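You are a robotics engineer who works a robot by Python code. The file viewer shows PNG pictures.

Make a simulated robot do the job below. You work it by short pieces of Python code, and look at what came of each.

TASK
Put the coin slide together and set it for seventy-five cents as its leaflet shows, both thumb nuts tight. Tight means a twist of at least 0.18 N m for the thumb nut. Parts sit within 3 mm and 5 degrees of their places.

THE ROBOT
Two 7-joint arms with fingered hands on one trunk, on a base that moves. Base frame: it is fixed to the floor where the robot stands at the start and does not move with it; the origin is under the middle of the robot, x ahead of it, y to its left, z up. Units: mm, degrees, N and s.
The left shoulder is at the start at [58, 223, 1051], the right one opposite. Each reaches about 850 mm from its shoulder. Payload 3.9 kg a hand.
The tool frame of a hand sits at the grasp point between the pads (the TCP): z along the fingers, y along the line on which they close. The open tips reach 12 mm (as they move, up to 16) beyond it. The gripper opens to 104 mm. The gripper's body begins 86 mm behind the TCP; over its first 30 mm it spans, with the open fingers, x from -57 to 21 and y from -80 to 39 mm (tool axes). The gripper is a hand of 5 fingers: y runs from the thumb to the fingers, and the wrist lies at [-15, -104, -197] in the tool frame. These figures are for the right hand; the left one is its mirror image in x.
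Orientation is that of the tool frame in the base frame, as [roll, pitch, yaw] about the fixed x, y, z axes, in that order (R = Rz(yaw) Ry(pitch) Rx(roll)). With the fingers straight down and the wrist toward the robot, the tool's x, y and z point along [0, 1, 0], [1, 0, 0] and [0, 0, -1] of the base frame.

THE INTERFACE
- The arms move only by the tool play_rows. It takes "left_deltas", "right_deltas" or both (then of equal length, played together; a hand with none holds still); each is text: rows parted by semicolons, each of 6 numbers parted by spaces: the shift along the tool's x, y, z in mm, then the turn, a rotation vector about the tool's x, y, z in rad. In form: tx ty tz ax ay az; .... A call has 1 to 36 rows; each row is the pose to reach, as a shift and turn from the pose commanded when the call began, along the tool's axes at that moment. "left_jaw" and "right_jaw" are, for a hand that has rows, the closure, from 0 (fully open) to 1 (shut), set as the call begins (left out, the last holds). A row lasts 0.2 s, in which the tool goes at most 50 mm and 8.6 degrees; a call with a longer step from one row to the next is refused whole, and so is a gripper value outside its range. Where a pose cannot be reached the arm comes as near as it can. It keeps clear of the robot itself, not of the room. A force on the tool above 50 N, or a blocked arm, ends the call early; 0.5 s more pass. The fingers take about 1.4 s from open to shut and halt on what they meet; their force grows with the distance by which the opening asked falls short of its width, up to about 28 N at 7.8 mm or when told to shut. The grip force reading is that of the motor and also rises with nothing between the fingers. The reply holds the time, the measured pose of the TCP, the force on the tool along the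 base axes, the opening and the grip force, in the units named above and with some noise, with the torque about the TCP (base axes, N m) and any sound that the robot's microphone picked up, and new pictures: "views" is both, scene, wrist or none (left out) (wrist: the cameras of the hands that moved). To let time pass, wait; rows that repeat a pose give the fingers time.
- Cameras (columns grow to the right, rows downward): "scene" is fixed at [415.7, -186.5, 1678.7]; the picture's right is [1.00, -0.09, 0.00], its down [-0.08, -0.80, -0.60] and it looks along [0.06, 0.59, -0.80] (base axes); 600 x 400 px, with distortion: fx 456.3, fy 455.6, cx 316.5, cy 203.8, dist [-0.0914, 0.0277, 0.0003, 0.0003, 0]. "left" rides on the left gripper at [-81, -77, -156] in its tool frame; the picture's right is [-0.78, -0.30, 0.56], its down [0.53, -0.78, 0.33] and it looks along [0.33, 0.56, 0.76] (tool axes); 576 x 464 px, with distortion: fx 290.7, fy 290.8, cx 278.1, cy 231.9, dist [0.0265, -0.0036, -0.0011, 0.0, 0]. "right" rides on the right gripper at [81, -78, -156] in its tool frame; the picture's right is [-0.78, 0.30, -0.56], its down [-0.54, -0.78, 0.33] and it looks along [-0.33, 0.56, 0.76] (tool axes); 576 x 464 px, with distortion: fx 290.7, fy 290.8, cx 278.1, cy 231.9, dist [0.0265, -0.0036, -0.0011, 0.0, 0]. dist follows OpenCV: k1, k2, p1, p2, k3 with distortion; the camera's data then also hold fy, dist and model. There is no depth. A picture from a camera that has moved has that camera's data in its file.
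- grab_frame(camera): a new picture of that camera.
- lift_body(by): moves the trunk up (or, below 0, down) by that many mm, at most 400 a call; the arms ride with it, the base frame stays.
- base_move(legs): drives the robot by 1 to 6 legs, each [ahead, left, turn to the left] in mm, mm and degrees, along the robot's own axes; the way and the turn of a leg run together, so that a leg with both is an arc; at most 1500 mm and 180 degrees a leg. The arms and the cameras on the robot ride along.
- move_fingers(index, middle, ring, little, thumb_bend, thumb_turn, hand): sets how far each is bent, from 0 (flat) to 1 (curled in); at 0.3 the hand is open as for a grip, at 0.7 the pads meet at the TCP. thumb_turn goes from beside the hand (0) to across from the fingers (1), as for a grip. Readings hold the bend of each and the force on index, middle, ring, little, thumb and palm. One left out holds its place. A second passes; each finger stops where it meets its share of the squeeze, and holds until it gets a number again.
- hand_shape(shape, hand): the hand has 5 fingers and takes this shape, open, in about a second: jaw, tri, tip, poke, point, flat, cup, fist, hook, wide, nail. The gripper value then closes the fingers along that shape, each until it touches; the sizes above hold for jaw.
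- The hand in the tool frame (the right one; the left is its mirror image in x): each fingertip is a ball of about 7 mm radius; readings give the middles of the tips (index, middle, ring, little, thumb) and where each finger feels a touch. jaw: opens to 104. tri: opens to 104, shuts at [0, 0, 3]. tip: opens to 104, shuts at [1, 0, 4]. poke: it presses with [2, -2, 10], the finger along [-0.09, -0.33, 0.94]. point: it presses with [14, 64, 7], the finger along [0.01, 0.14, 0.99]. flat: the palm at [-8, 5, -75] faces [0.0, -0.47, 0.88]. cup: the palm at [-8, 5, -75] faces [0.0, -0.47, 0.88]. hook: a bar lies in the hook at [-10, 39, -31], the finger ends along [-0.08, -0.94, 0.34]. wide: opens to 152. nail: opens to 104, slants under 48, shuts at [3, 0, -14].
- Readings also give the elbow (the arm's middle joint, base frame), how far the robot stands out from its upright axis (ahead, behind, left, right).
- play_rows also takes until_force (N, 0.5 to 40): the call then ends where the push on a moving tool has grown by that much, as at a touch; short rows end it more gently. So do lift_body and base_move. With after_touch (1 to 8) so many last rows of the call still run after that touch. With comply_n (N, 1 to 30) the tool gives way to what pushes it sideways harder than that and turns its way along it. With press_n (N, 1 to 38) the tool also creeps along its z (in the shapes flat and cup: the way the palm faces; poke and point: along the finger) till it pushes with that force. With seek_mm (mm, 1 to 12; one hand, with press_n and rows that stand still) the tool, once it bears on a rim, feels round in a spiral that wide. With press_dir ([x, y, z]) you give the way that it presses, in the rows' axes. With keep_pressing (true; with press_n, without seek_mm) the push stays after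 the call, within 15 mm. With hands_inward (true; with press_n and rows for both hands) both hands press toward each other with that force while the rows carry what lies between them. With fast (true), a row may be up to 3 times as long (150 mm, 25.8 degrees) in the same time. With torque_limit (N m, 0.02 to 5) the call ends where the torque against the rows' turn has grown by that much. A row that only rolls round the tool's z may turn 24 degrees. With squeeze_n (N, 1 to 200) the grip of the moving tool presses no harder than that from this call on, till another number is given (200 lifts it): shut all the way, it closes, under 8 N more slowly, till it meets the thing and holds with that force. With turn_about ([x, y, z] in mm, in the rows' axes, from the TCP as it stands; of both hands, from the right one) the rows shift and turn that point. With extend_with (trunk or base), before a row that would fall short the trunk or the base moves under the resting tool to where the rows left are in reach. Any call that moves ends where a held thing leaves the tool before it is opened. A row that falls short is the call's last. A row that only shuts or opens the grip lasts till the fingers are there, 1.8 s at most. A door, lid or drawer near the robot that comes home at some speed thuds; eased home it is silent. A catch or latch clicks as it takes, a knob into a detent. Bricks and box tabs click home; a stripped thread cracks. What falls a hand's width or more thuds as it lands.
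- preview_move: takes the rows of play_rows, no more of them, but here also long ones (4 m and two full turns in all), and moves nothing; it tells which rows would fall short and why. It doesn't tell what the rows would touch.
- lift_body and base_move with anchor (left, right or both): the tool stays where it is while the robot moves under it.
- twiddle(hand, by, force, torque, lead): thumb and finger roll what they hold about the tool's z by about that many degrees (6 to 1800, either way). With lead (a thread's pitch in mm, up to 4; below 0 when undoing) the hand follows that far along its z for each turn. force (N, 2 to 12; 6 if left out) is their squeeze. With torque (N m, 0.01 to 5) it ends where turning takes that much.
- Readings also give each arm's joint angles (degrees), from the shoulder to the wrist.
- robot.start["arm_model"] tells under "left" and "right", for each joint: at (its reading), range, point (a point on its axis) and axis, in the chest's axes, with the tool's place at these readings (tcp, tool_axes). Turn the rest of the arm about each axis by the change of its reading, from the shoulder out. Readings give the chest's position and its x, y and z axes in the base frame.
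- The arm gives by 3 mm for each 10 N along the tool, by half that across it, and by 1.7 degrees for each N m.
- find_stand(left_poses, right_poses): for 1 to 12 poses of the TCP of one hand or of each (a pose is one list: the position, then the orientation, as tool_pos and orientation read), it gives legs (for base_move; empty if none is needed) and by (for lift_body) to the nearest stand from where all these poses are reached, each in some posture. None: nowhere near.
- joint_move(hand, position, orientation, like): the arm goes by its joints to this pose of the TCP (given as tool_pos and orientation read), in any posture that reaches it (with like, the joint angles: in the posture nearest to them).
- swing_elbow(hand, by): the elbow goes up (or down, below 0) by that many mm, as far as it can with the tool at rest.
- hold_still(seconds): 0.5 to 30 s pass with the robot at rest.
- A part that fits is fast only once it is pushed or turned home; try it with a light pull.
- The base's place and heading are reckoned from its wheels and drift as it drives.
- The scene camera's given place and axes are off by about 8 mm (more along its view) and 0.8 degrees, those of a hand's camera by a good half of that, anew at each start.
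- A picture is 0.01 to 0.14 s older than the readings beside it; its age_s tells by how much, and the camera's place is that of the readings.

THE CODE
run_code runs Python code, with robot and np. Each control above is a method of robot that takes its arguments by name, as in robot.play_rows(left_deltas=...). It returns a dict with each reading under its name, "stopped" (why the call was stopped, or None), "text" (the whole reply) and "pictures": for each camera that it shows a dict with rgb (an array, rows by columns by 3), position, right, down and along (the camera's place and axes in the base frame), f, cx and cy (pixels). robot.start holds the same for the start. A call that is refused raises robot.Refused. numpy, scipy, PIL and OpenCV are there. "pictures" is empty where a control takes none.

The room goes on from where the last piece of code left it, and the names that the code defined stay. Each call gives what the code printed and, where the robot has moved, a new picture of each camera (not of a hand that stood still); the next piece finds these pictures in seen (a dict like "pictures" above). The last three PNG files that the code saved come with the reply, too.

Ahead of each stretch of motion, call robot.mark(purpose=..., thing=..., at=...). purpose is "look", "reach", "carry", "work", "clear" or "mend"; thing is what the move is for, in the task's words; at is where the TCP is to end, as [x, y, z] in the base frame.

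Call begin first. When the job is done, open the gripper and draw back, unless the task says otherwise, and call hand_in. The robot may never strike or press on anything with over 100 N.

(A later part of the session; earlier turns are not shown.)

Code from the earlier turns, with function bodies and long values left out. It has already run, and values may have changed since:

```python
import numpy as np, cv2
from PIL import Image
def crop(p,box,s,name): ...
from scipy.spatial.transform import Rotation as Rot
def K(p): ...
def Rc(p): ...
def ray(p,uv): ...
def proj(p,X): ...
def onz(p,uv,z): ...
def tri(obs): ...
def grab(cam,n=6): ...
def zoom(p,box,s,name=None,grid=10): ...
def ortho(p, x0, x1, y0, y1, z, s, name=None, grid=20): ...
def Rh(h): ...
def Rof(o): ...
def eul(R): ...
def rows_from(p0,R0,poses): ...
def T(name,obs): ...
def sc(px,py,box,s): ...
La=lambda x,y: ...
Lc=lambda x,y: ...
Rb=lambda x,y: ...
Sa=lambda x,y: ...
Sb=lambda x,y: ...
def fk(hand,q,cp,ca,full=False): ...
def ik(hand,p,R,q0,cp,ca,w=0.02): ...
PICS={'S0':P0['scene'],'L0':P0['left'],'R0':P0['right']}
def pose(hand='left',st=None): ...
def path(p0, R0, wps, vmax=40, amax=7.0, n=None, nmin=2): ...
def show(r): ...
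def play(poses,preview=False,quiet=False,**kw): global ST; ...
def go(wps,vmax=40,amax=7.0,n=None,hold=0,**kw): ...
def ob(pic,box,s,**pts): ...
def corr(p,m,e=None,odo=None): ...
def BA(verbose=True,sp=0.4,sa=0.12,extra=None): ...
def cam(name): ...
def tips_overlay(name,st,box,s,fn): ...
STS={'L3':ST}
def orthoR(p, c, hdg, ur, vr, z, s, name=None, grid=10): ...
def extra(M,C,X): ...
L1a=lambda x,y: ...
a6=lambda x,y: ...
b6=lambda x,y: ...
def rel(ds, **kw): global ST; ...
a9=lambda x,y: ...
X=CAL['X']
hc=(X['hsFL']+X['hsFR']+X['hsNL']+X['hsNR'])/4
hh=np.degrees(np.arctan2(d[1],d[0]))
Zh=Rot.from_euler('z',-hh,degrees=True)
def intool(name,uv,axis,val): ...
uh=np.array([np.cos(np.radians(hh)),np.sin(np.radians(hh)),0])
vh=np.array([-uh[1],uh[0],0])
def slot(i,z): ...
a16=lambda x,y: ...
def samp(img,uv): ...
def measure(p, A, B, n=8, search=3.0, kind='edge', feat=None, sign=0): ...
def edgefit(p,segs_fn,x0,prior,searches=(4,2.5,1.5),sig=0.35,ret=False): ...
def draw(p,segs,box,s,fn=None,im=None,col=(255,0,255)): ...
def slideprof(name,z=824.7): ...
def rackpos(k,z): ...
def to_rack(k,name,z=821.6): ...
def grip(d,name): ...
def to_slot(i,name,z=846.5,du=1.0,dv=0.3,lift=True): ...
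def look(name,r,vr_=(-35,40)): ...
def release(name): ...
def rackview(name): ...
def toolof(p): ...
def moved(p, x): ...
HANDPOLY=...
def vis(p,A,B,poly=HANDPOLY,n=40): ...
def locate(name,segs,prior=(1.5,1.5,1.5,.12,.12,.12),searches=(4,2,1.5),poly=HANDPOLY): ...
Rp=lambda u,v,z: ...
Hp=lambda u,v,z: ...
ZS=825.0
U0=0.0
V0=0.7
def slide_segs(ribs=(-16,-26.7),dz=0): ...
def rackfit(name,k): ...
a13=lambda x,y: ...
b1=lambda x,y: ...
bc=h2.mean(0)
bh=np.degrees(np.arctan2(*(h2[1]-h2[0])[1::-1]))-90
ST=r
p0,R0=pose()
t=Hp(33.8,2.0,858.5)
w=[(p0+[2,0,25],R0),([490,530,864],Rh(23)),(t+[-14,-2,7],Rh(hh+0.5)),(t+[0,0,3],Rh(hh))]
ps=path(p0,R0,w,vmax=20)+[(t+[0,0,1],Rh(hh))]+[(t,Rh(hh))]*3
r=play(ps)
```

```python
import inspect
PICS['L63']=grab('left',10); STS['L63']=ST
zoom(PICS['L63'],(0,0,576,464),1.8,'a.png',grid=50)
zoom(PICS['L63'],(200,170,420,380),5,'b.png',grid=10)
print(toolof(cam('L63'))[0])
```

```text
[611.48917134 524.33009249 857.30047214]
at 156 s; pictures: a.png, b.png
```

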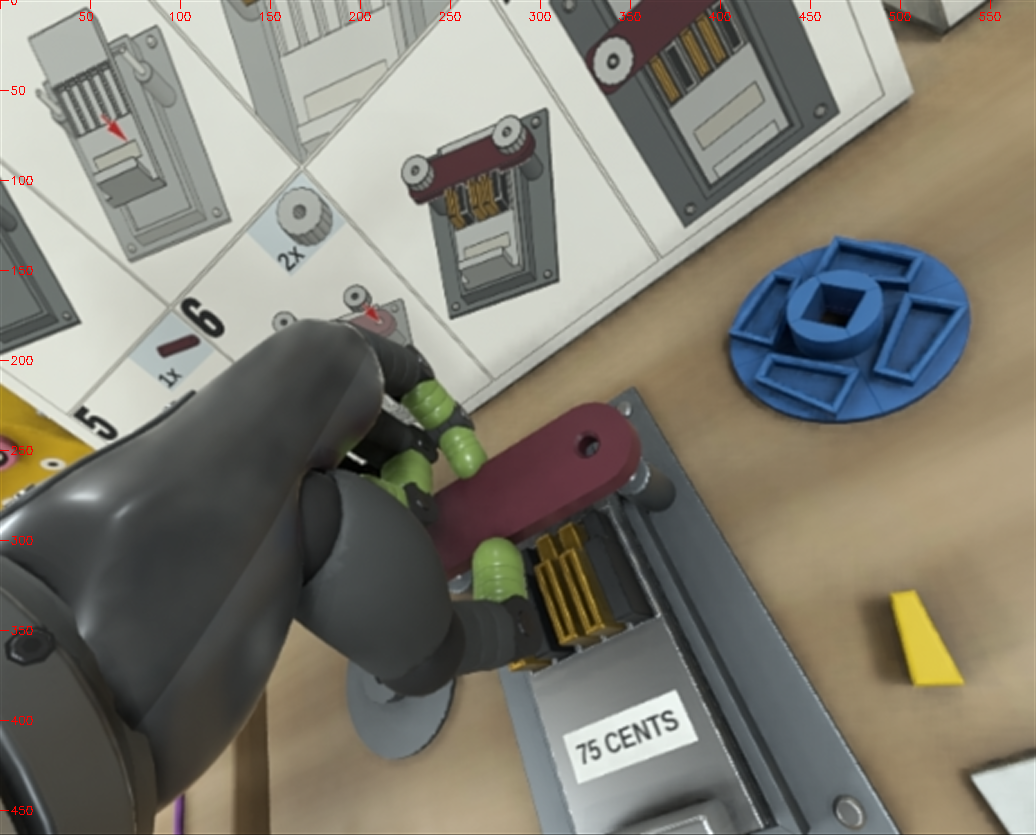

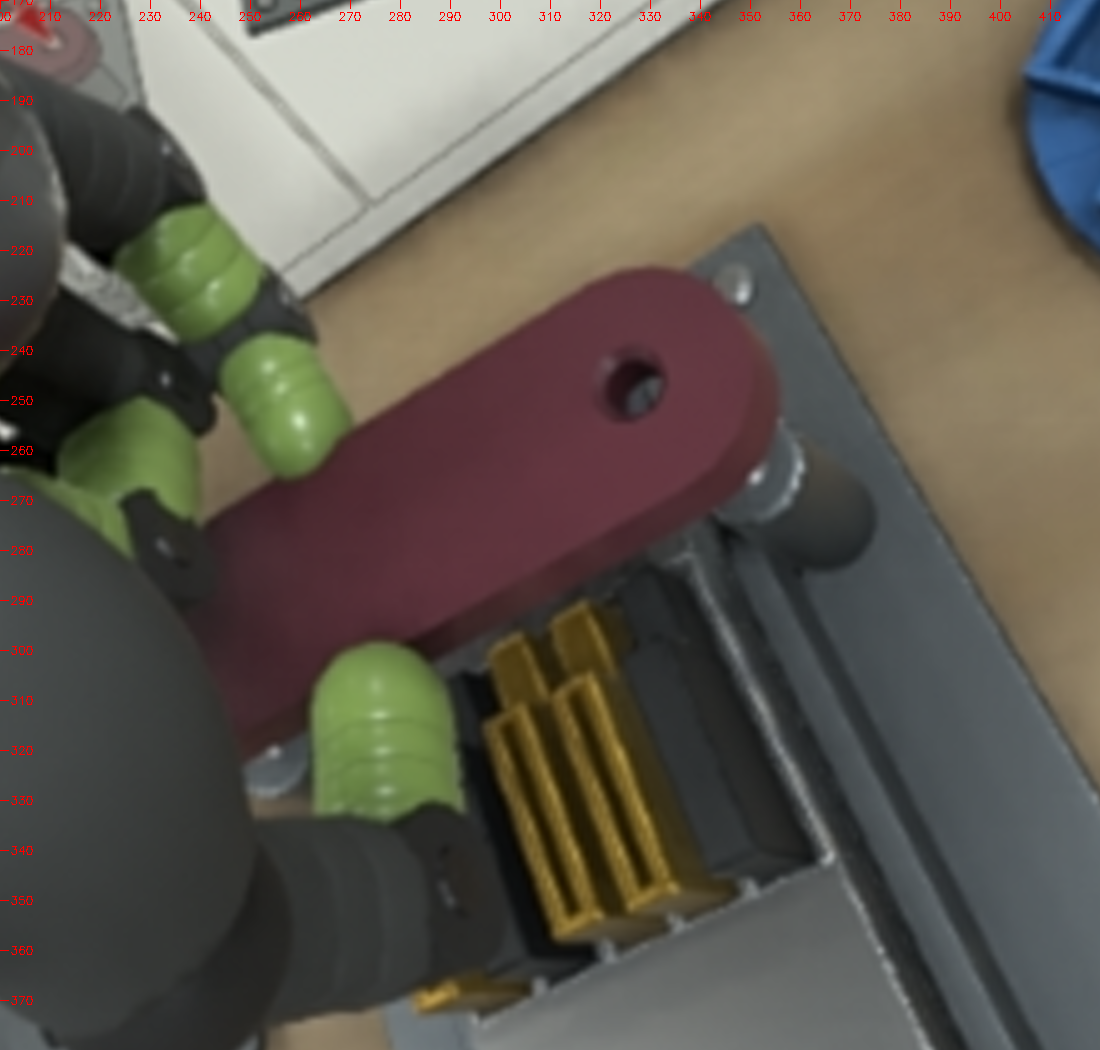

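```python
print(U0,V0,ZS, HANDPOLY)
print({k:(np.round(v,2), np.round(Zh.apply(v-hc),2)) for k,v in X.items() if k in('stL','stR','ptL','ptR','nutN','nutF')})
sg=slide_segs(ribs=())
p,x,res,sd=locate('L63',sg)
print(x.round(2),res,sd.round(2))
print('tool',toolof(p)[0], Zh.apply(toolof(p)[0]-hc))
def circ(c,r,n=48):
    th=np.linspace(0,2*np.pi,n); return np.array(c)+r*np.c_[np.cos(th),np.sin(th),0*th]
def overlay(name,curves,box,s,fn,col=(0,255,255)):
    p=cam(name); im=zoom(PICS[name],box,s)
    for C in curves:
        uv=proj(p,np.array(C)); cv2.polylines(im,[np.int32(((uv-box[:2])*s)*16)],False,col,1,cv2.LINE_AA,4)
    Image.fromarray(im).save(fn)
cs=[[a,b] for a,b,o in sg]
for v in (42,-42):
    cs+=[circ(Hp(33.6,v,834),8.5),circ(Hp(33.6,v,834),3),circ(Hp(33.6,v,859),3)]
overlay('L63',cs,(230,200,520,464),4,'a.png')
overlay('L63',cs,(300,215,385,295),12,'b.png')
```

```text
0.0 0.7 825.0 [[  0 275]
 [100 215]
 [165 172]
 [215 178]
 [258 210]
 [288 245]
 [292 270]
 [312 320]
 [318 350]
 [305 378]
 [245 385]
 [190 350]
 [150 400]
 [110 464]
 [  0 464]]
{'nutF': (array([725.74, 268.43, 814.59]), array([  78.57, -273.03,    9.69])), 'nutN': (array([559.04, 180.89, 814.59]), array([-105.14, -314.28,    9.69])), 'ptL': (array([600.64, 561.19, 833.05]), array([33.8 , 42.18, 28.15])), 'ptR': (array([623.16, 480.15, 833.05]), array([ 34.49, -41.93,  28.15])), 'stL': (array([600.49, 560.92, 857.96]), array([33.57, 41.95, 53.05])), 'stR': (array([622.28, 479.82, 857.96]), array([ 33.56, -42.03,  53.05]))}
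[ 1.61 -0.91 -2.46  0.05  0.3  -0.07] [-0.01, -0.07, 0.48, -0.21, 0.0, -0.27] [0.12 0.15 0.31 0.12 0.18 0.08]
tool [613.10308874 523.42071542 854.84534773] [36.02062196  2.46377125 49.94278022]
at 156 s; pictures: a.png, b.png
```

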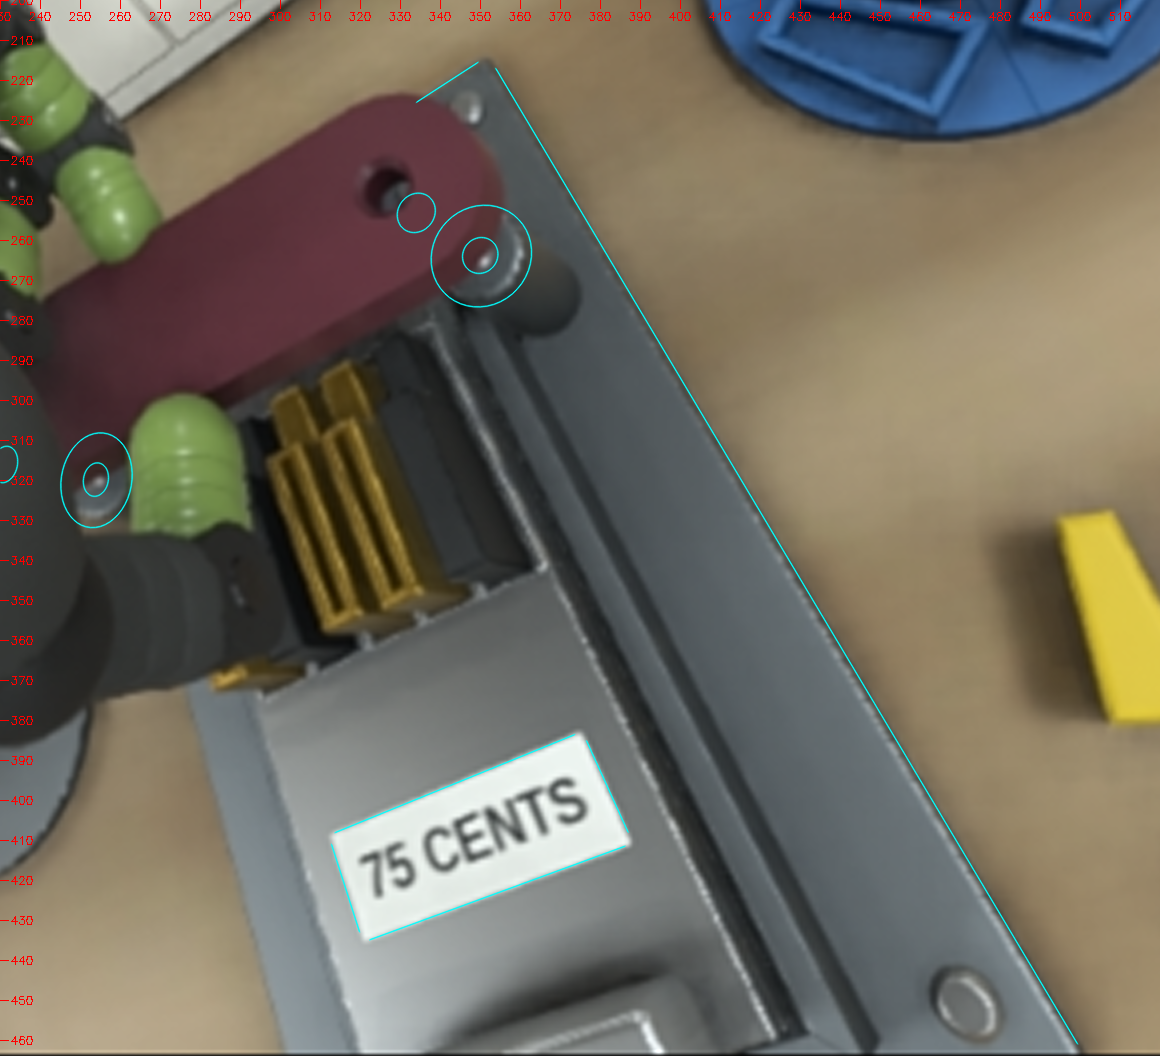

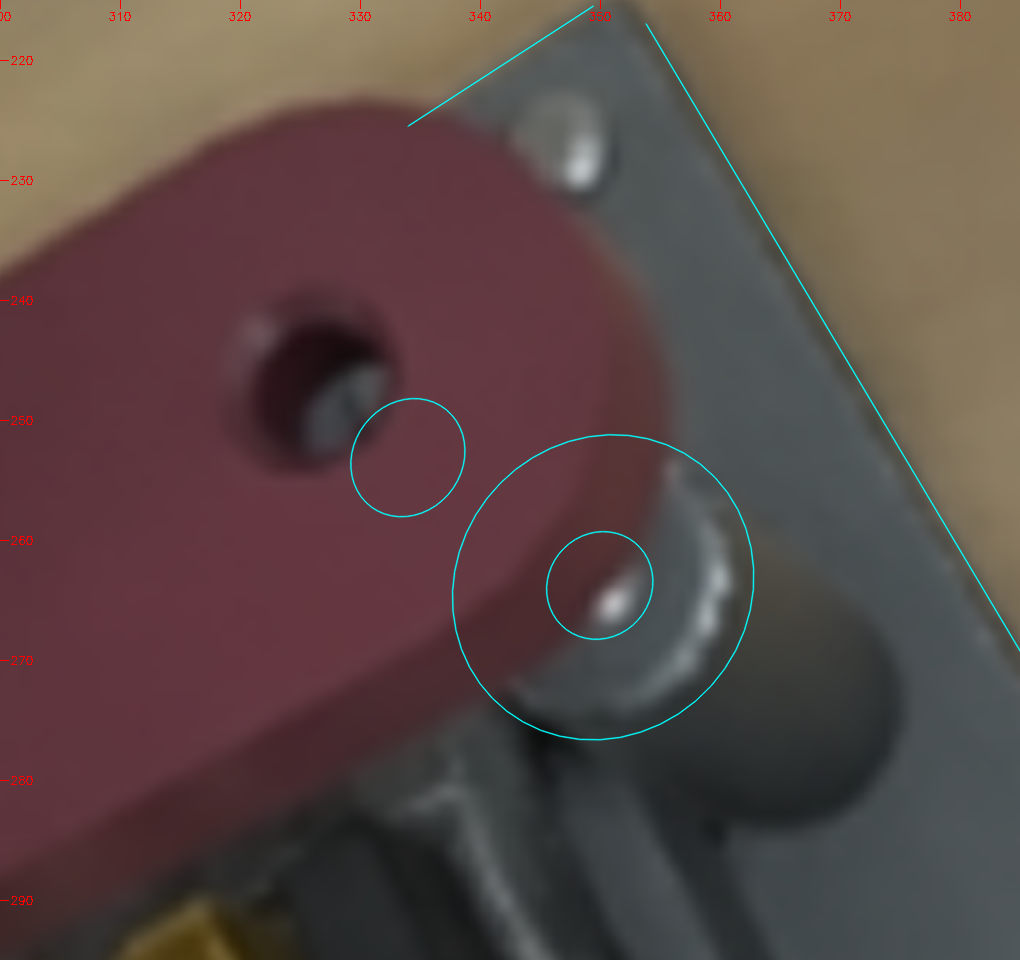

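```python
zt=toolof(cam('L63'))[0][2]+14.3
print(zt)
im=orthoR(cam('L63'),hc,hh,(10,60),(-62,35),zt,12,grid=5); Image.fromarray(im).save('a.png')
im=orthoR(cam('L63'),hc,hh,(10,60),(-62,50),zt-8,10,grid=5); Image.fromarray(im).save('b.png')
def hz(name,uv,z): return Zh.apply(onz(cam(name),uv,z)-hc)
p=cam('L63')
red=(1,-1,0.)
for lab,A,B,z,o in [('far top',(48.5,-40),(49.5,-5),zt,dict(feat=(0,1,0.))),('far top L',(49.5,8),(50,20),zt,dict(feat=(0,1,0.))),('near bot',(20,-40),(21,-8),zt-8,dict(feat=red)),('near top',(20,-40),(21,-8),zt,dict(feat=(1,0,0.))),('near bot L',(21,12),(21.3,22),zt-8,dict(feat=red))]:
    M=measure(p,Hp(*A,z),Hp(*B,z),n=8,search=3,**o)
    Q=np.array([np.ravel(hz('L63',m[1],z))[:2] for m in M])
    if len(Q)>1: print(lab,np.round(Q,1).tolist(),'slope deg',np.degrees(np.polyfit(Q[:,1],Q[:,0],1)[0]).round(2))
```

```text
869.1453477262966
far top [[48.8, -37.8], [49.0, -33.4], [49.2, -29.0], [49.4, -24.6], [49.5, -20.2], [49.6, -15.9], [49.8, -11.5], [50.0, -7.1]] slope deg 2.15
far top L [[50.5, 9.0], [50.6, 10.5], [50.7, 12.0], [50.7, 13.5], [50.9, 15.1], [50.8, 16.5], [50.8, 18.0], [50.5, 19.4]] slope deg 0.58
near bot [[19.9, -38.0], [20.0, -34.0], [20.1, -30.0], [20.3, -26.0], [20.3, -22.0], [20.5, -18.0], [20.8, -14.0], [20.9, -10.0]] slope deg 2.12
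near top [[20.4, -38.0], [20.5, -34.0], [20.7, -30.0], [20.8, -26.0], [20.9, -22.0], [21.0, -18.0], [21.1, -14.0], [21.2, -9.9]] slope deg 1.67
near bot L [[21.7, 16.5], [21.4, 17.7], [21.5, 18.9], [21.6, 20.2], [21.8, 21.5]] slope deg 1.56
at 156 s; pictures: a.png, b.png
```

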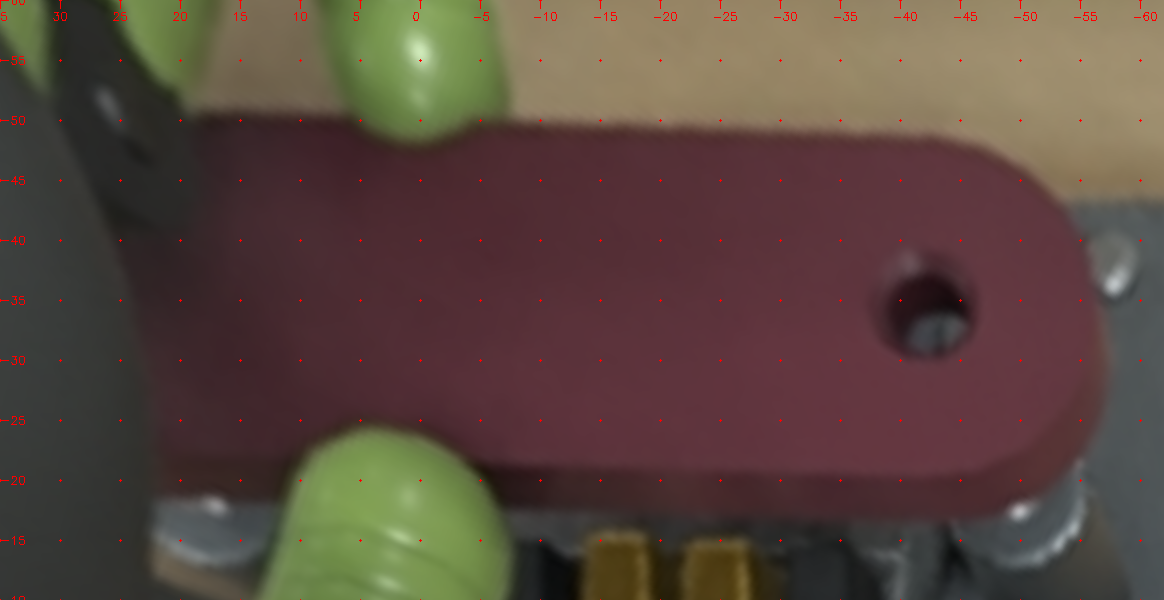

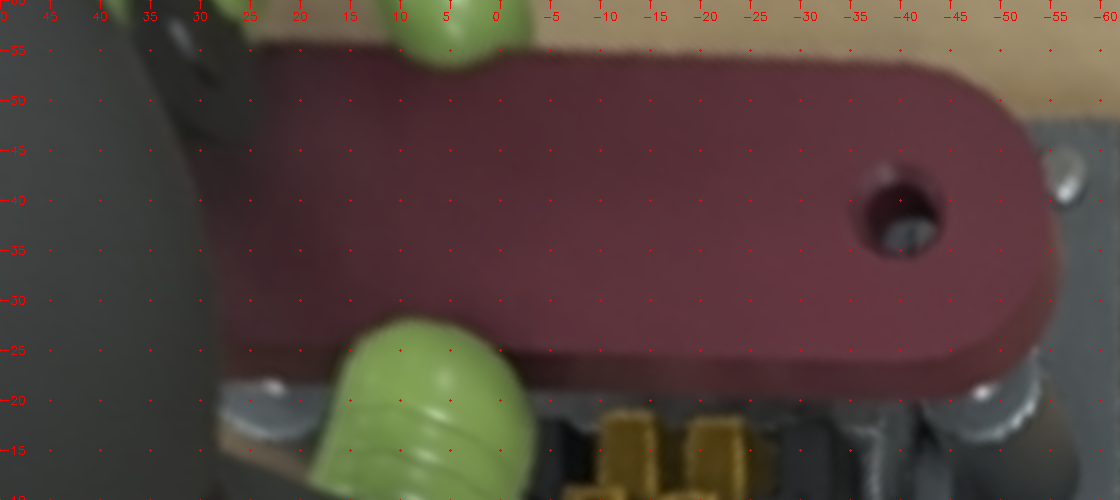

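```python
d=-1.3*uh-0.1*vh
robot.mark(purpose='carry',thing='bar onto the two studs',at=[610.6,521.8,843])
r=rel([[d[0]*.5,d[1]*.5,-.2,.95],[d[0],d[1],-.5,1.9],[d[0],d[1],-.5,1.9]],until_force=3,quiet=True)
def barfit(name):
    PICS[name]=grab('left',10); STS[name]=ST
    p,x,res,sd=locate(name,slide_segs(ribs=()))
    t=toolof(p)[0]; zt=t[2]+14.3
    print('reg',x.round(2),res,'tool',t.round(1),Zh.apply(t-hc).round(2),'zt',zt)
    out={}
    for lab,A,B,z,o in [('far',(47.8,-40),(48.2,-5),zt,dict(feat=(0,1,0.))),('farL',(48.2,8),(48.4,17),zt,dict(feat=(0,1,0.))),('nearbot',(19.5,-40),(19.5,-8),zt-8,dict(feat=(1,-1,0.))),('neartop',(19.5,-40),(19.5,-8),zt,dict(feat=(1,0,0.))),('nearbotL',(19.5,14),(19.5,22),zt-8,dict(feat=(1,-1,0.)))]:
        M=measure(p,Hp(*A,z),Hp(*B,z),n=8,search=3,**o)
        Q=np.array([np.ravel(hz(name,m[1],z))[:2] for m in M])
        if len(Q)>1: print(lab,'mean',Q.mean(0).round(2),'slope deg',np.degrees(np.polyfit(Q[:,1],Q[:,0],1)[0]).round(2))
    Image.fromarray(orthoR(p,hc,hh,(10,60),(-62,35),zt,12,grid=5)).save('a.png')
    cs=[]
    for v in (42,-42): cs+=[circ(Hp(33.6,v,834),7.3),circ(Hp(33.6,v,859),3)]
    overlay(name,cs,(300,215,385,295),12,'b.png')
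print(r['stopped'],r['left_tool_pos'],r['left_orientation'],r['left_wrist_force'],r.get('left_mean force'),r['left_gripper_width'])
barfit('L64')
```

```text
None [611.3, 522.9, 857.4] [179.9, -0.4, 107.1] [-0.2, 0.6, -0.7] None 23.2
reg [ 2.01  0.78 -3.06  0.05  0.25 -0.1 ] [-0.0, -0.11, 0.39, -0.2, -0.0, -0.19] tool [611.4 522.5 855. ] [34.16  1.97 50.1 ] zt 869.2987956285201
far mean [ 48.36 -22.43] slope deg 0.36
farL mean [48.51 12.56] slope deg 0.36
nearbot mean [ 19.41 -24.01] slope deg 0.53
neartop mean [ 19.83 -23.95] slope deg -0.08
nearbotL mean [19.47 17.99] slope deg -7.07
at 157 s; pictures: scene, a.png, b.png
```

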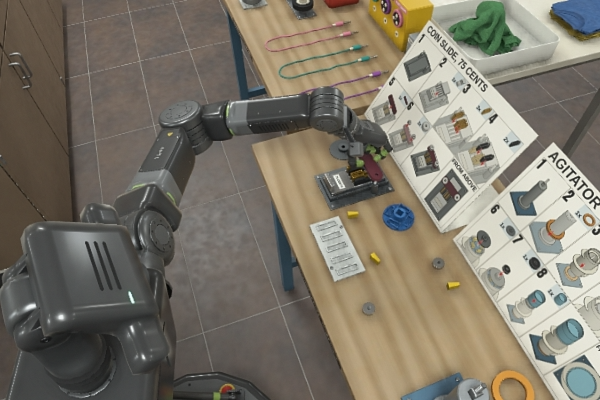

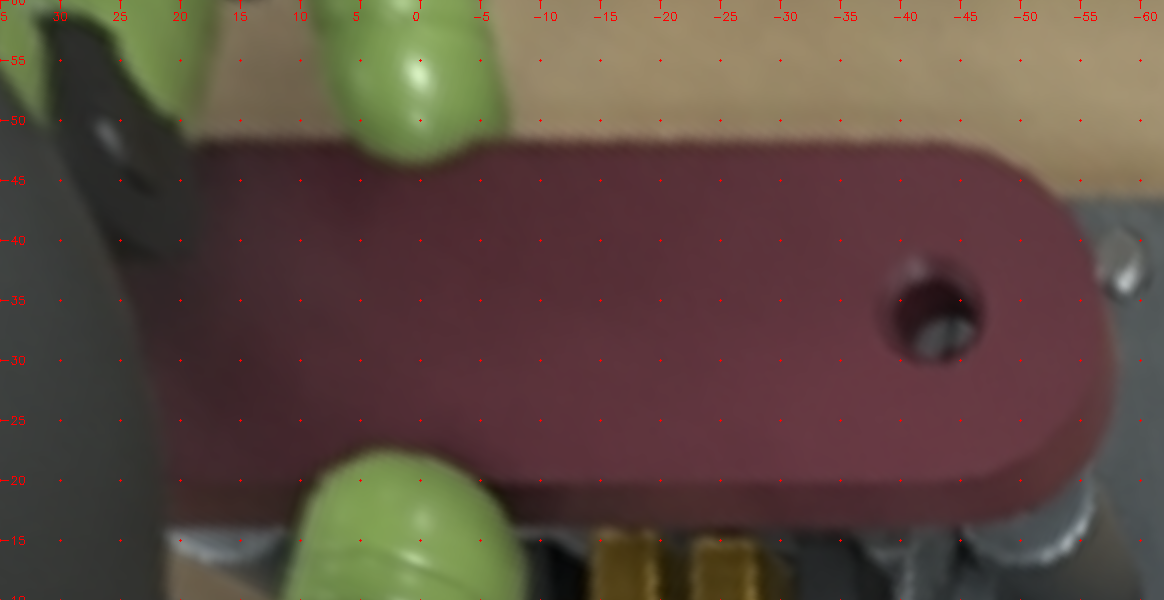

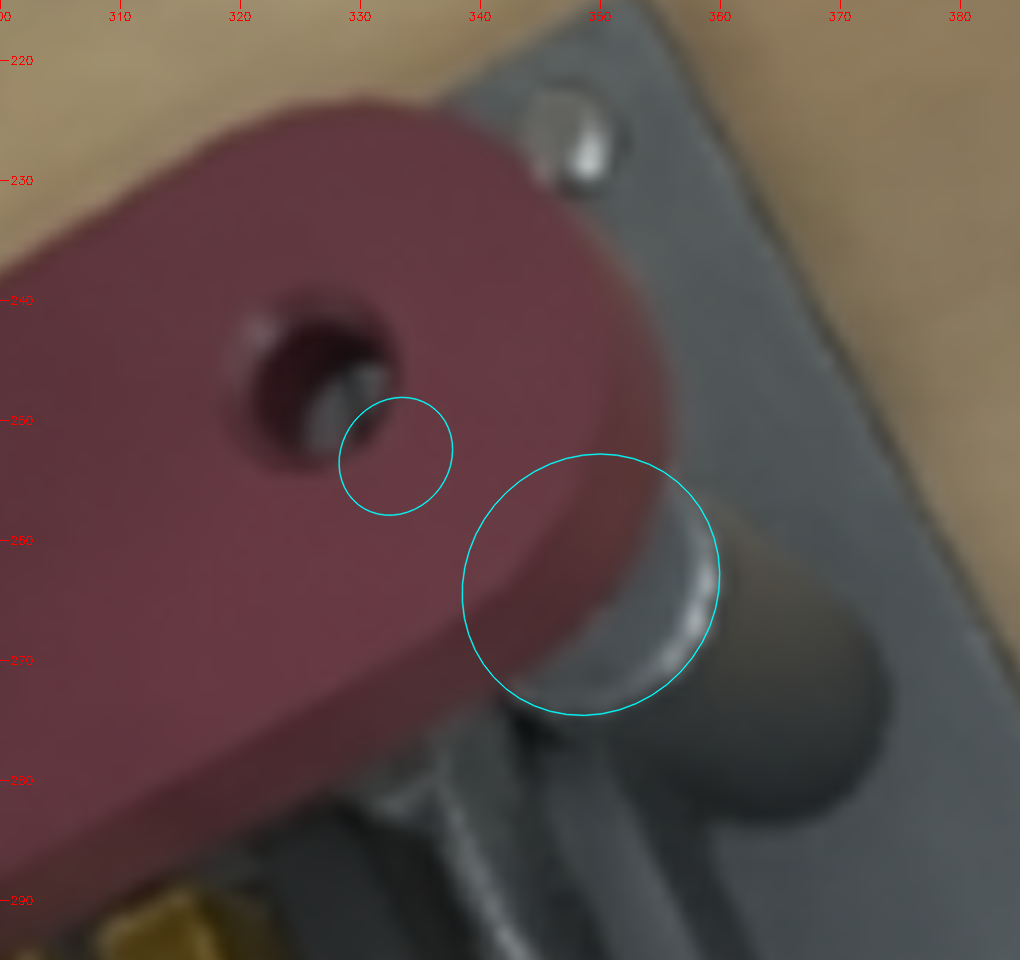

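```python
d=-0.2*uh+0.3*vh
rows=[[d[0],d[1],-z] for z in [0.8,1.6,2.4,3.2,4,4.8,5.6,6.4,7.2,8,9,10]]
r=rel(rows,until_force=3,quiet=True)
print(r['stopped'],r['left_tool_pos'],r['left_orientation'],r['left_wrist_force'],r['left_ft_torque'],r['left_gripper_width'],r['left_finger forces'],r['left_touch'])
barfit('L65')
zoom(PICS['L65'],(200,170,420,380),5,'c.png',grid=10);
```

```text
None [609.4, 521.1, 846.4] [179.9, -0.4, 107.1] [-0.2, -0.2, -0.5] [0.0, 0.03, 0.0] 23.2 [7.7, 0.0, 0.1, 0.0, 7.4, 0.1] [[-1.2, 13.8, -11.2], None, None, None, [-2.3, -14.9, -12.4]]
reg [ 1.16  0.44 -1.76  0.07  0.18 -0.04] [0.01, -0.1, 0.39, -0.31, -0.0, -0.21] tool [610.8 522.1 844.3] [33.49  1.75 39.35] zt 858.5572399549227
far mean [ 47.98 -22.24] slope deg -6.98
farL mean [48.7  12.62] slope deg 3.59
neartop mean [ 18.23 -18.22] slope deg 2.24
nearbotL mean [19.33 17.95] slope deg 1.57
at 159 s; pictures: scene, left, a.png, b.png, c.png
```

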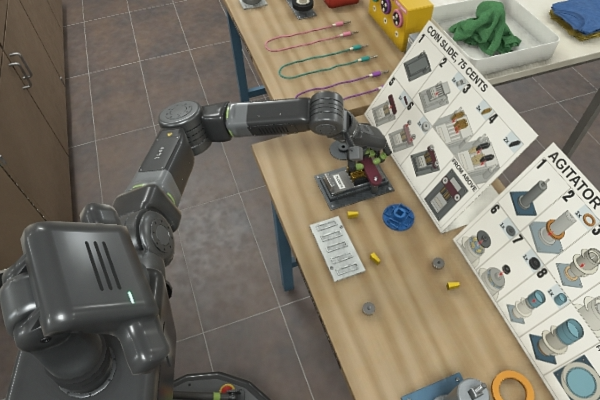

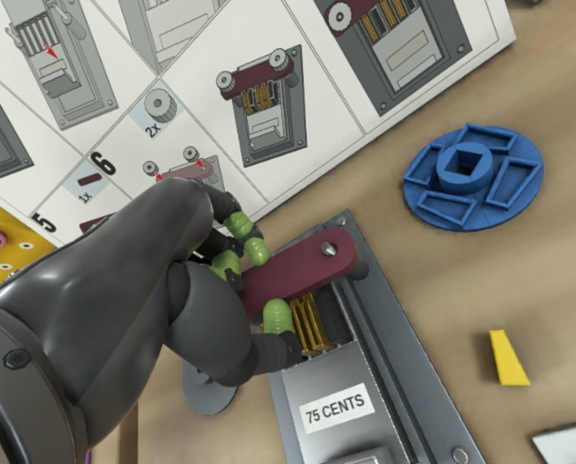

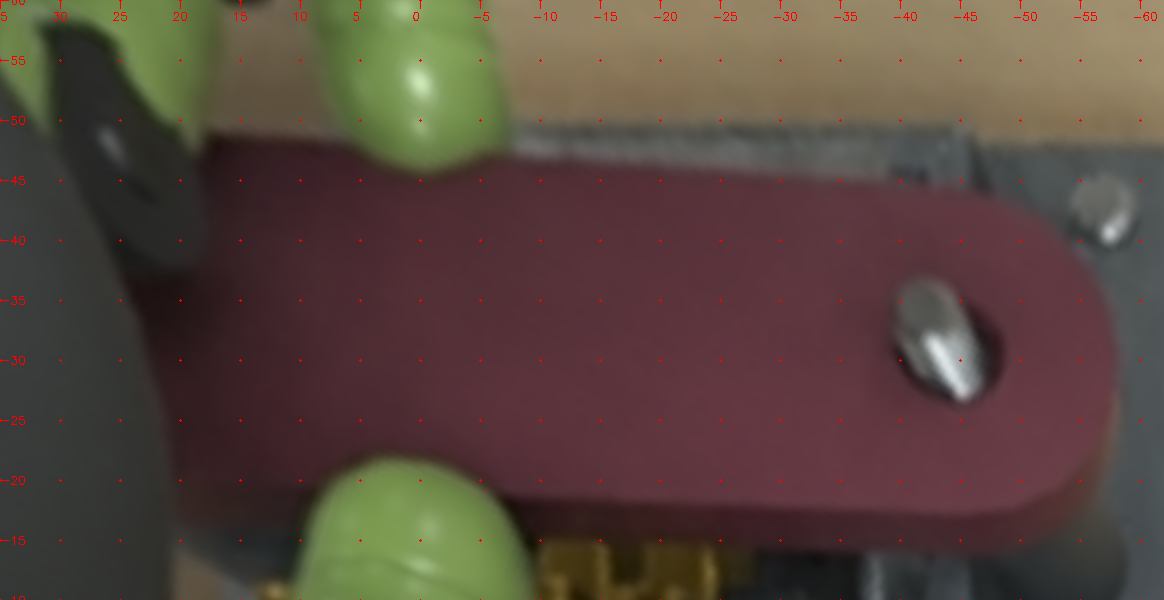

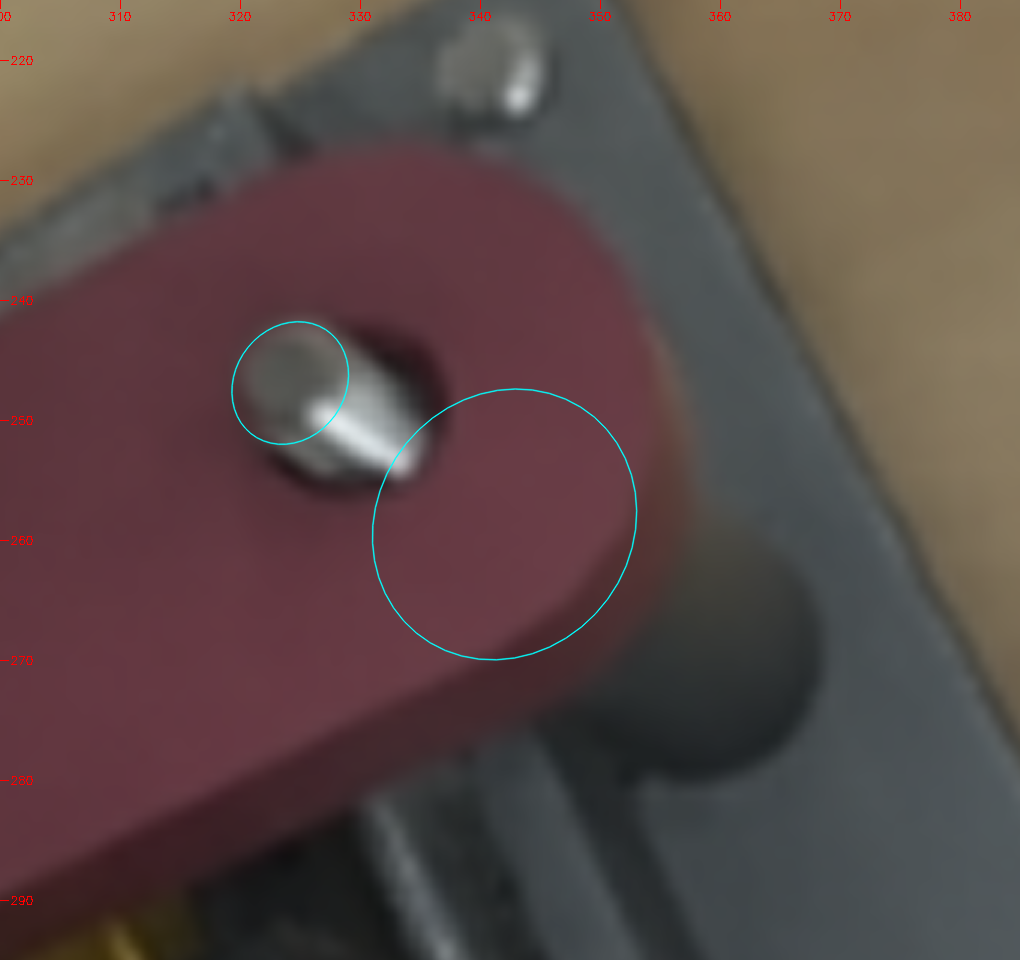

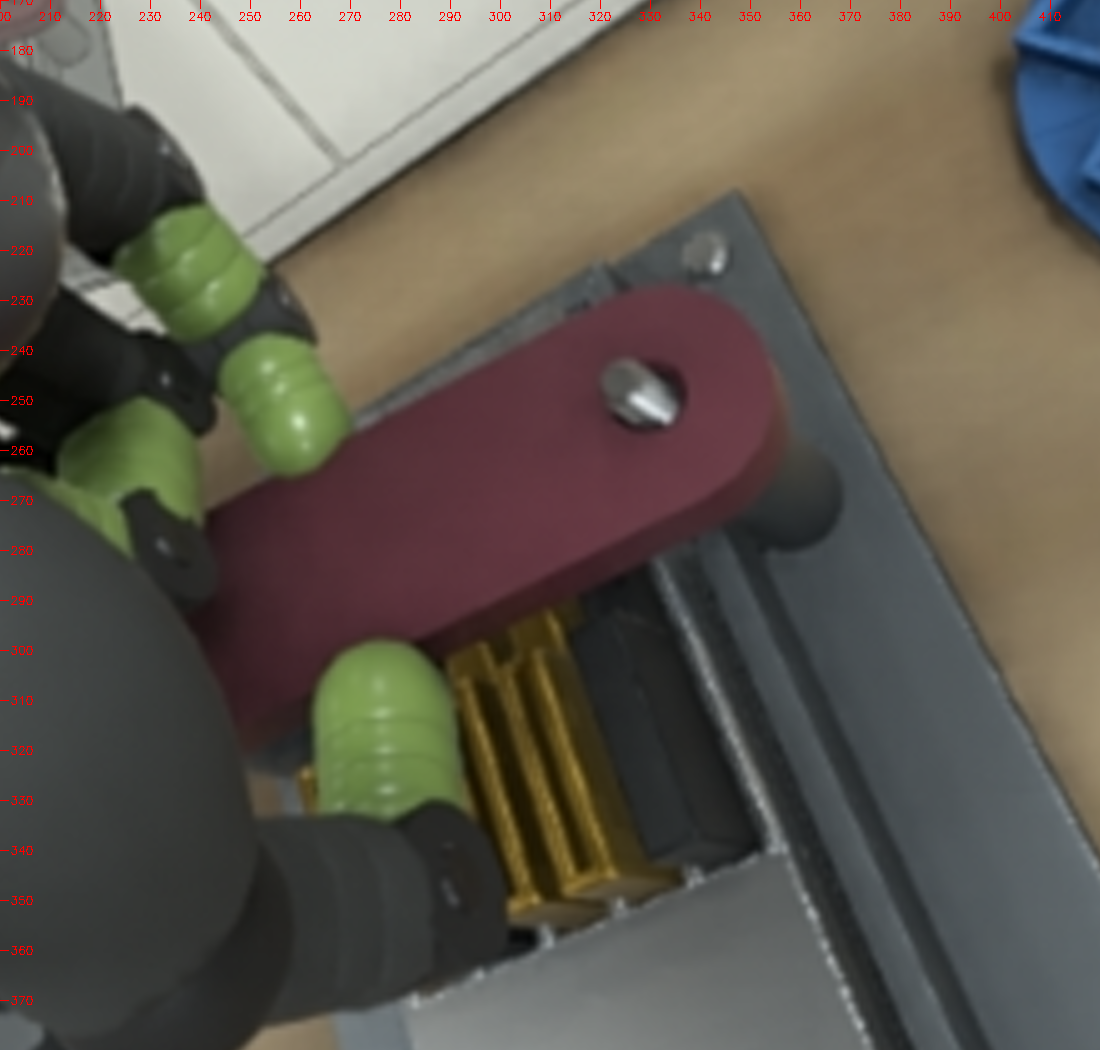

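```python
BW=28.6
def barT(x):
    R=Rot.from_euler('z',hh+x[3],degrees=True)*Rot.from_euler('xy',[x[4],x[5]],degrees=True)
    c=Hp(x[0],x[1],x[2])
    return lambda a,b,h: c+R.apply([a,b,h])   # a along u, b along v, h from top
def barsegs(x):
    T=barT(x); w=x[6]/2; th=x[7]
    g=dict(feat=(1,-1,0.))
    sg=[(T(w,-40,0),T(w,-8,0),dict(g,n=8)),(T(w,8,0),T(w,16,0),dict(g,n=3)),(T(-w,-40,-th),T(-w,-7,-th),dict(n=8,feat=(1,-1,0.))),(T(-w,-40,0),T(-w,-9,0),dict(n=8,feat=(1,0,0.),sign=0)),(T(-w,15,-th),T(-w,22,-th),dict(n=3,feat=(1,-1,0.)))]
    for a0 in range(0,60,10):
        a,b=np.radians([a0,a0+10]); sg.append((T(w*np.cos(a),-42-w*np.sin(a),0),T(w*np.cos(b),-42-w*np.sin(b),0),dict(g,n=1)))
    for a0 in range(80,180,10):
        a,b=np.radians([a0,a0+10]); sg.append((T(w*np.cos(a),-42-w*np.sin(a),-th),T(w*np.cos(b),-42-w*np.sin(b),-th),dict(g,n=1)))
    return sg
def barcurves(x):
    T=barT(x);w=x[6]/2;th=x[7]; cs=[]
    for h in (0,-th):
        a=np.linspace(0,np.pi,30)
        cs.append([T(w,56,h)]+[T(w*np.cos(t),-42-w*np.sin(t),h) for t in a]+[T(-w,56,h),T(w,56,h)])
    for b in (42,-42): cs.append([T(4.4*np.cos(t),b+4.4*np.sin(t),0) for t in np.linspace(0,2*np.pi,30)])
    return cs
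x64,res=edgefit(cam('L64'),barsegs,[34.1,-.4,869.3,-.3,0,0,28.6,8],np.array([2,2,.5,2,3,3,.3,.3]),searches=(2.5,1.5,1.5))
print(x64.round(2),res)
x0=x64.copy();x0[0]-=.6;x0[1]-=.2;x0[2]-=10.7;x0[4]+=9
x65,res=edgefit(cam('L65'),barsegs,x0,np.array([1,1,.5,2,5,3,.01,.01]),searches=(3,2,1.5))
print(x65.round(2),res)
for x in (x64,x65):
    T=barT(x); print([ (Zh.apply(T(0,b,-8)-hc)+[0,0,hc[2]]).round(2) for b in (42,-42)])
overlay('L65',barcurves(x65)+[circ(Hp(33.6,42,859),3),circ(Hp(33.6,-42,859),3)],(200,200,380,340),6,'a.png')
overlay('L64',barcurves(x64),(200,200,380,340),6,'b.png')
```

```text
[ 33.96  -0.31 869.45   0.35   0.69   1.4   28.78   8.55] [0.01, 0.1, -0.01, -0.04, 0.06, 0.09, -0.01, 0.1, -0.0, -0.2, 0.2, -0.38, -0.28, -0.09, 0.21, 0.21, 0.11, 0.3, 0.1, -0.0, -0.11]
[ 33.14  -0.72 858.89   0.94   7.99   1.2   28.78   8.55] [-0.11, 0.21, -0.02, -0.01, 0.01, -0.08, -0.07, -0.07, 0.12, 0.02, 0.42, -0.19, -0.49, -0.4, -0.0, 0.29, 0.19, 0.28, 0.18, 0.08, 0.18]
[array([ 33.52,  41.78, 861.96]), array([ 34.01, -42.21, 860.95])]
[array([ 32.39,  41.98, 856.8 ]), array([ 33.51, -41.2 , 845.13])]
at 159 s; pictures: a.png, b.png
```

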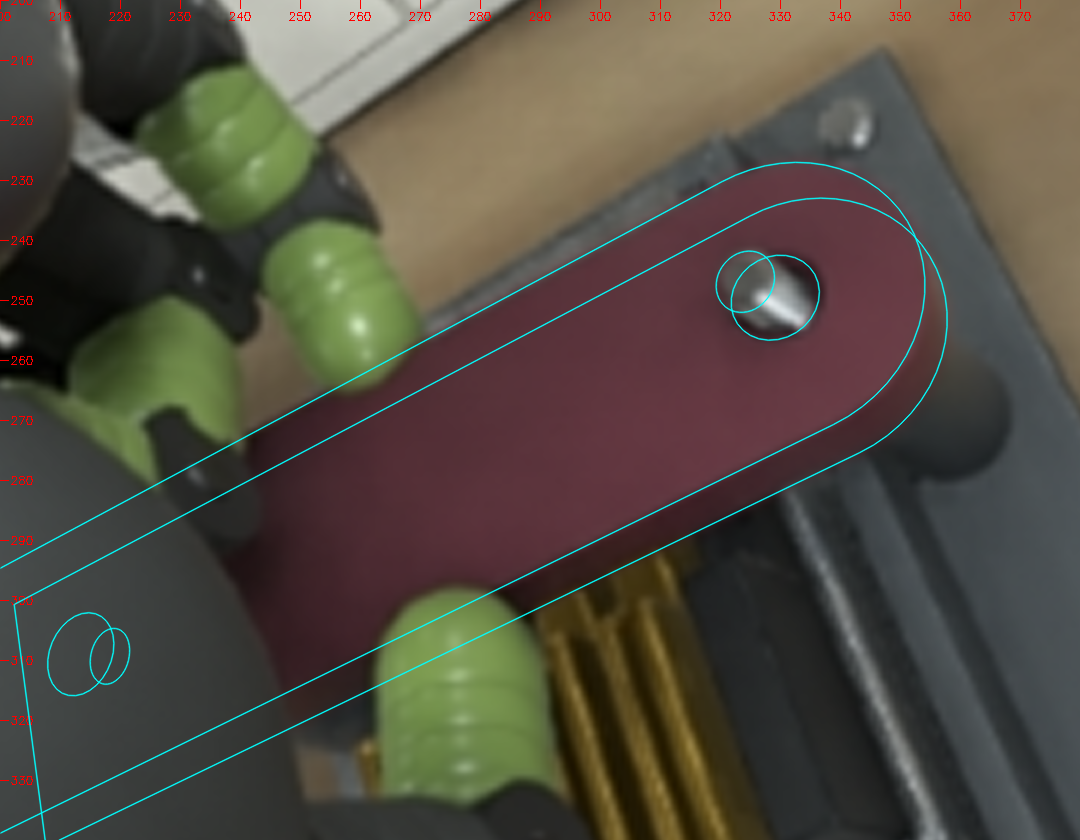

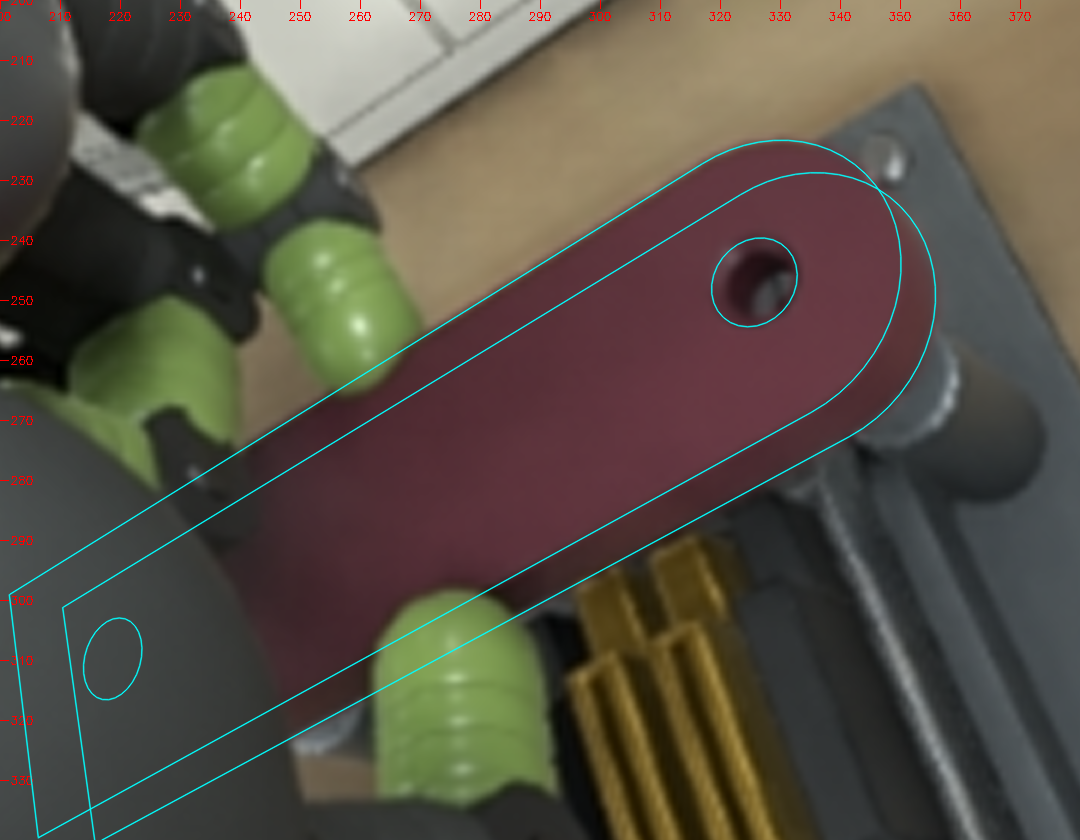

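```python
d=0.9*uh
r=rel([[d[0]*.5,d[1]*.5,0,-.4],[d[0],d[1],-.3,-.8],[d[0],d[1],-.9,-.8],[d[0],d[1],-1.5,-.8],[d[0],d[1],-2,-.8]],until_force=2.5,quiet=True)
print(r['stopped'],r['left_tool_pos'],r['left_orientation'],r['left_wrist_force'],r['left_ft_torque'],r['left_gripper_width'],r['left_finger forces'],r['left_touch'])
def barfit2(name,prev,xprev,dtilt=0):
    PICS[name]=grab('left',10); STS[name]=ST
    p,x,res,sd=locate(name,slide_segs(ribs=()))
    t=toolof(p)[0]; dt=Zh.apply(t-toolof(cam(prev))[0])
    print('reg',x.round(2),res,'tool',t.round(1),Zh.apply(t-hc).round(2),'moved',dt.round(2))
    x0=xprev.copy();x0[:3]+=dt;x0[4]+=dtilt
    xb,res=edgefit(p,barsegs,x0,np.array([1,1,.5,2,5,3,.01,.01]),searches=(4,3,2,1.5))
    print(xb.round(2),res); T=barT(xb); print([ (Zh.apply(T(0,b,-8)-hc)+[0,0,hc[2]]).round(2) for b in (42,-42)])
    overlay(name,barcurves(xb)+[circ(Hp(33.6,42,859),3),circ(Hp(33.6,-42,859),3)],(200,200,380,340),6,'a.png')
    return xb
x66=barfit2('L66','L65',x65)
```

```text
None [609.5, 521.1, 845.6] [180.0, -0.3, 106.5] [1.9, 0.0, 0.9] [0.02, 0.05, 0.0] 23.5 [8.6, 0.0, 0.0, 0.0, 6.9, 0.0] [[-1.9, 14.7, -10.9], None, None, None, [-0.9, -15.4, -12.3]]
reg [ 1.72  0.54 -1.96  0.07  0.27 -0.11] [0.01, -0.09, 0.4, -0.29, -0.0, -0.31] tool [611.4 522.2 843.3] [34.08  1.69 38.35] moved [ 0.59 -0.06 -1.  ]
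[ 33.73  -0.81 858.06   0.44   8.79   1.38  28.78   8.55] [-0.1, -0.04, -0.03, 0.0, 0.19, -0.02, -0.02, 0.09, -0.01, -0.0, 0.11, -0.11, -0.31, -0.2, 0.11, 0.11, 0.21, 0.1, 0.1, 0.09, 0.07]
[array([ 33.36,  41.91, 856.57]), array([ 33.7 , -41.1 , 843.74])]
at 161 s; pictures: scene, a.png
```

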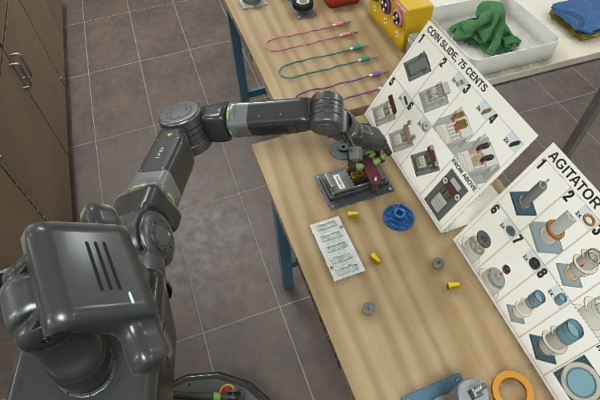

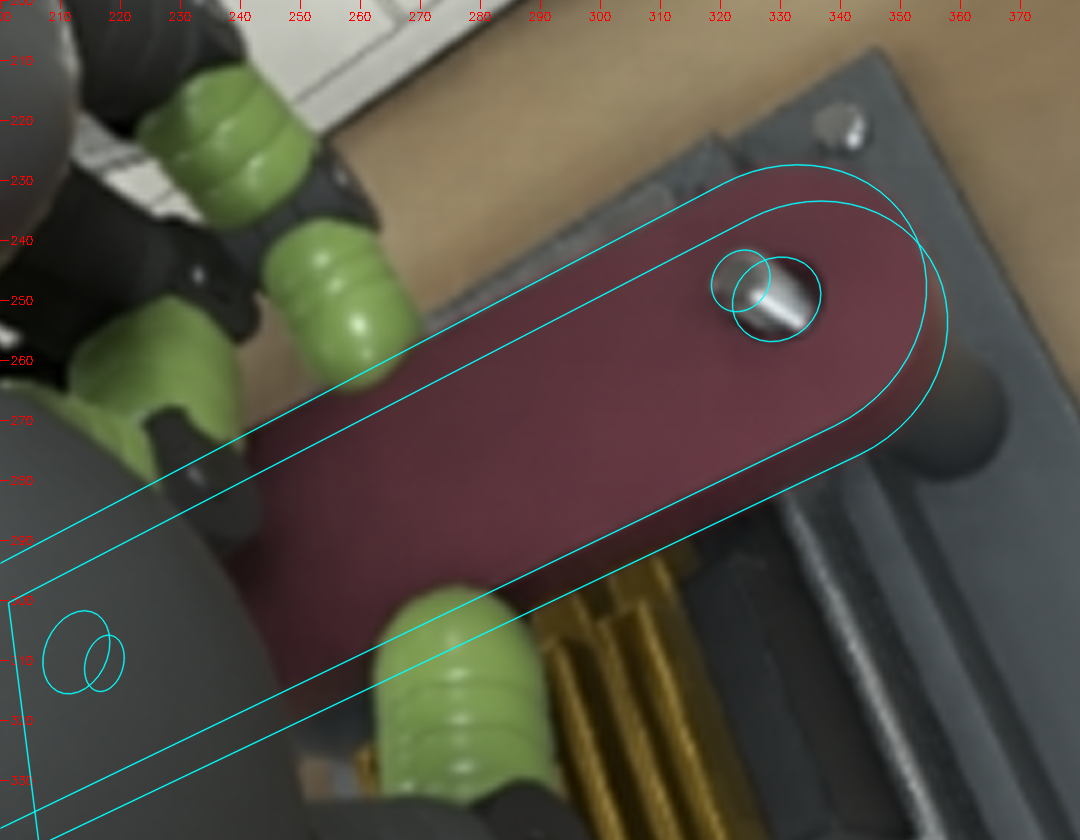

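```python
p0,R0=pose()
d=0.6*uh
ps=[]
for k,(f,dz,ro) in enumerate([(.6,0,0),(1,-.4,-.6),(1,-1.1,-1.6),(1,-1.8,-2.6),(1,-2.5,-3.6),(1,-2.5,-3.6),(1,-2.5,-3.6)]):
    Rr=Rot.from_rotvec(np.radians(ro)*uh).as_matrix()
    piv=p0+np.array([0,0,10.])
    ps.append((piv+Rr@(p0-piv)+f*d+[0,0,dz],Rot.from_euler('z',-.2*f,degrees=True).as_matrix()@Rr@R0))
r=play(ps,until_force=3,quiet=True)
print(r['stopped'],r['left_tool_pos'],r['left_orientation'],r['left_wrist_force'],r.get('left_mean force'),r['left_ft_torque'],r['left_gripper_width'],r['left_finger forces'],r['left_touch'])
x67=barfit2('L67','L66',x66)
```

```text
None [611.7, 522.9, 842.8] [-179.9, 3.3, 106.1] [0.6, 1.1, -0.9] [0.8, -0.09, -0.16] [-0.05, 0.01, 0.06] 22.8 [7.5, 0.0, 0.0, 0.1, 6.9, 0.0] [[-1.8, 13.5, -10.8], None, None, None, [-1.0, -14.6, -13.6]]
reg [ 1.28 -0.78 -1.42  0.04  0.27 -0.14] [0.06, -0.09, 0.39, -0.2, 0.04, -0.21] tool [612.4 522.6 840.2] [35.12  1.85 35.27] moved [ 1.04  0.16 -3.09]
[ 34.34  -0.06 855.15  -0.75   4.07   0.59  28.78   8.55] [-0.1, 0.11, -0.04, -0.01, -0.01, 0.02, 0.01, 0.01, 0.01, 0.1, 0.1, -0.39, -0.39, 0.0, -0.1, 0.2, 0.2, 0.1, 0.3, 0.31, 0.11]
[array([ 34.84,  42.4 , 850.15]), array([ 33.69, -41.38, 844.19])]
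at 162 s; pictures: scene, left, a.png
```

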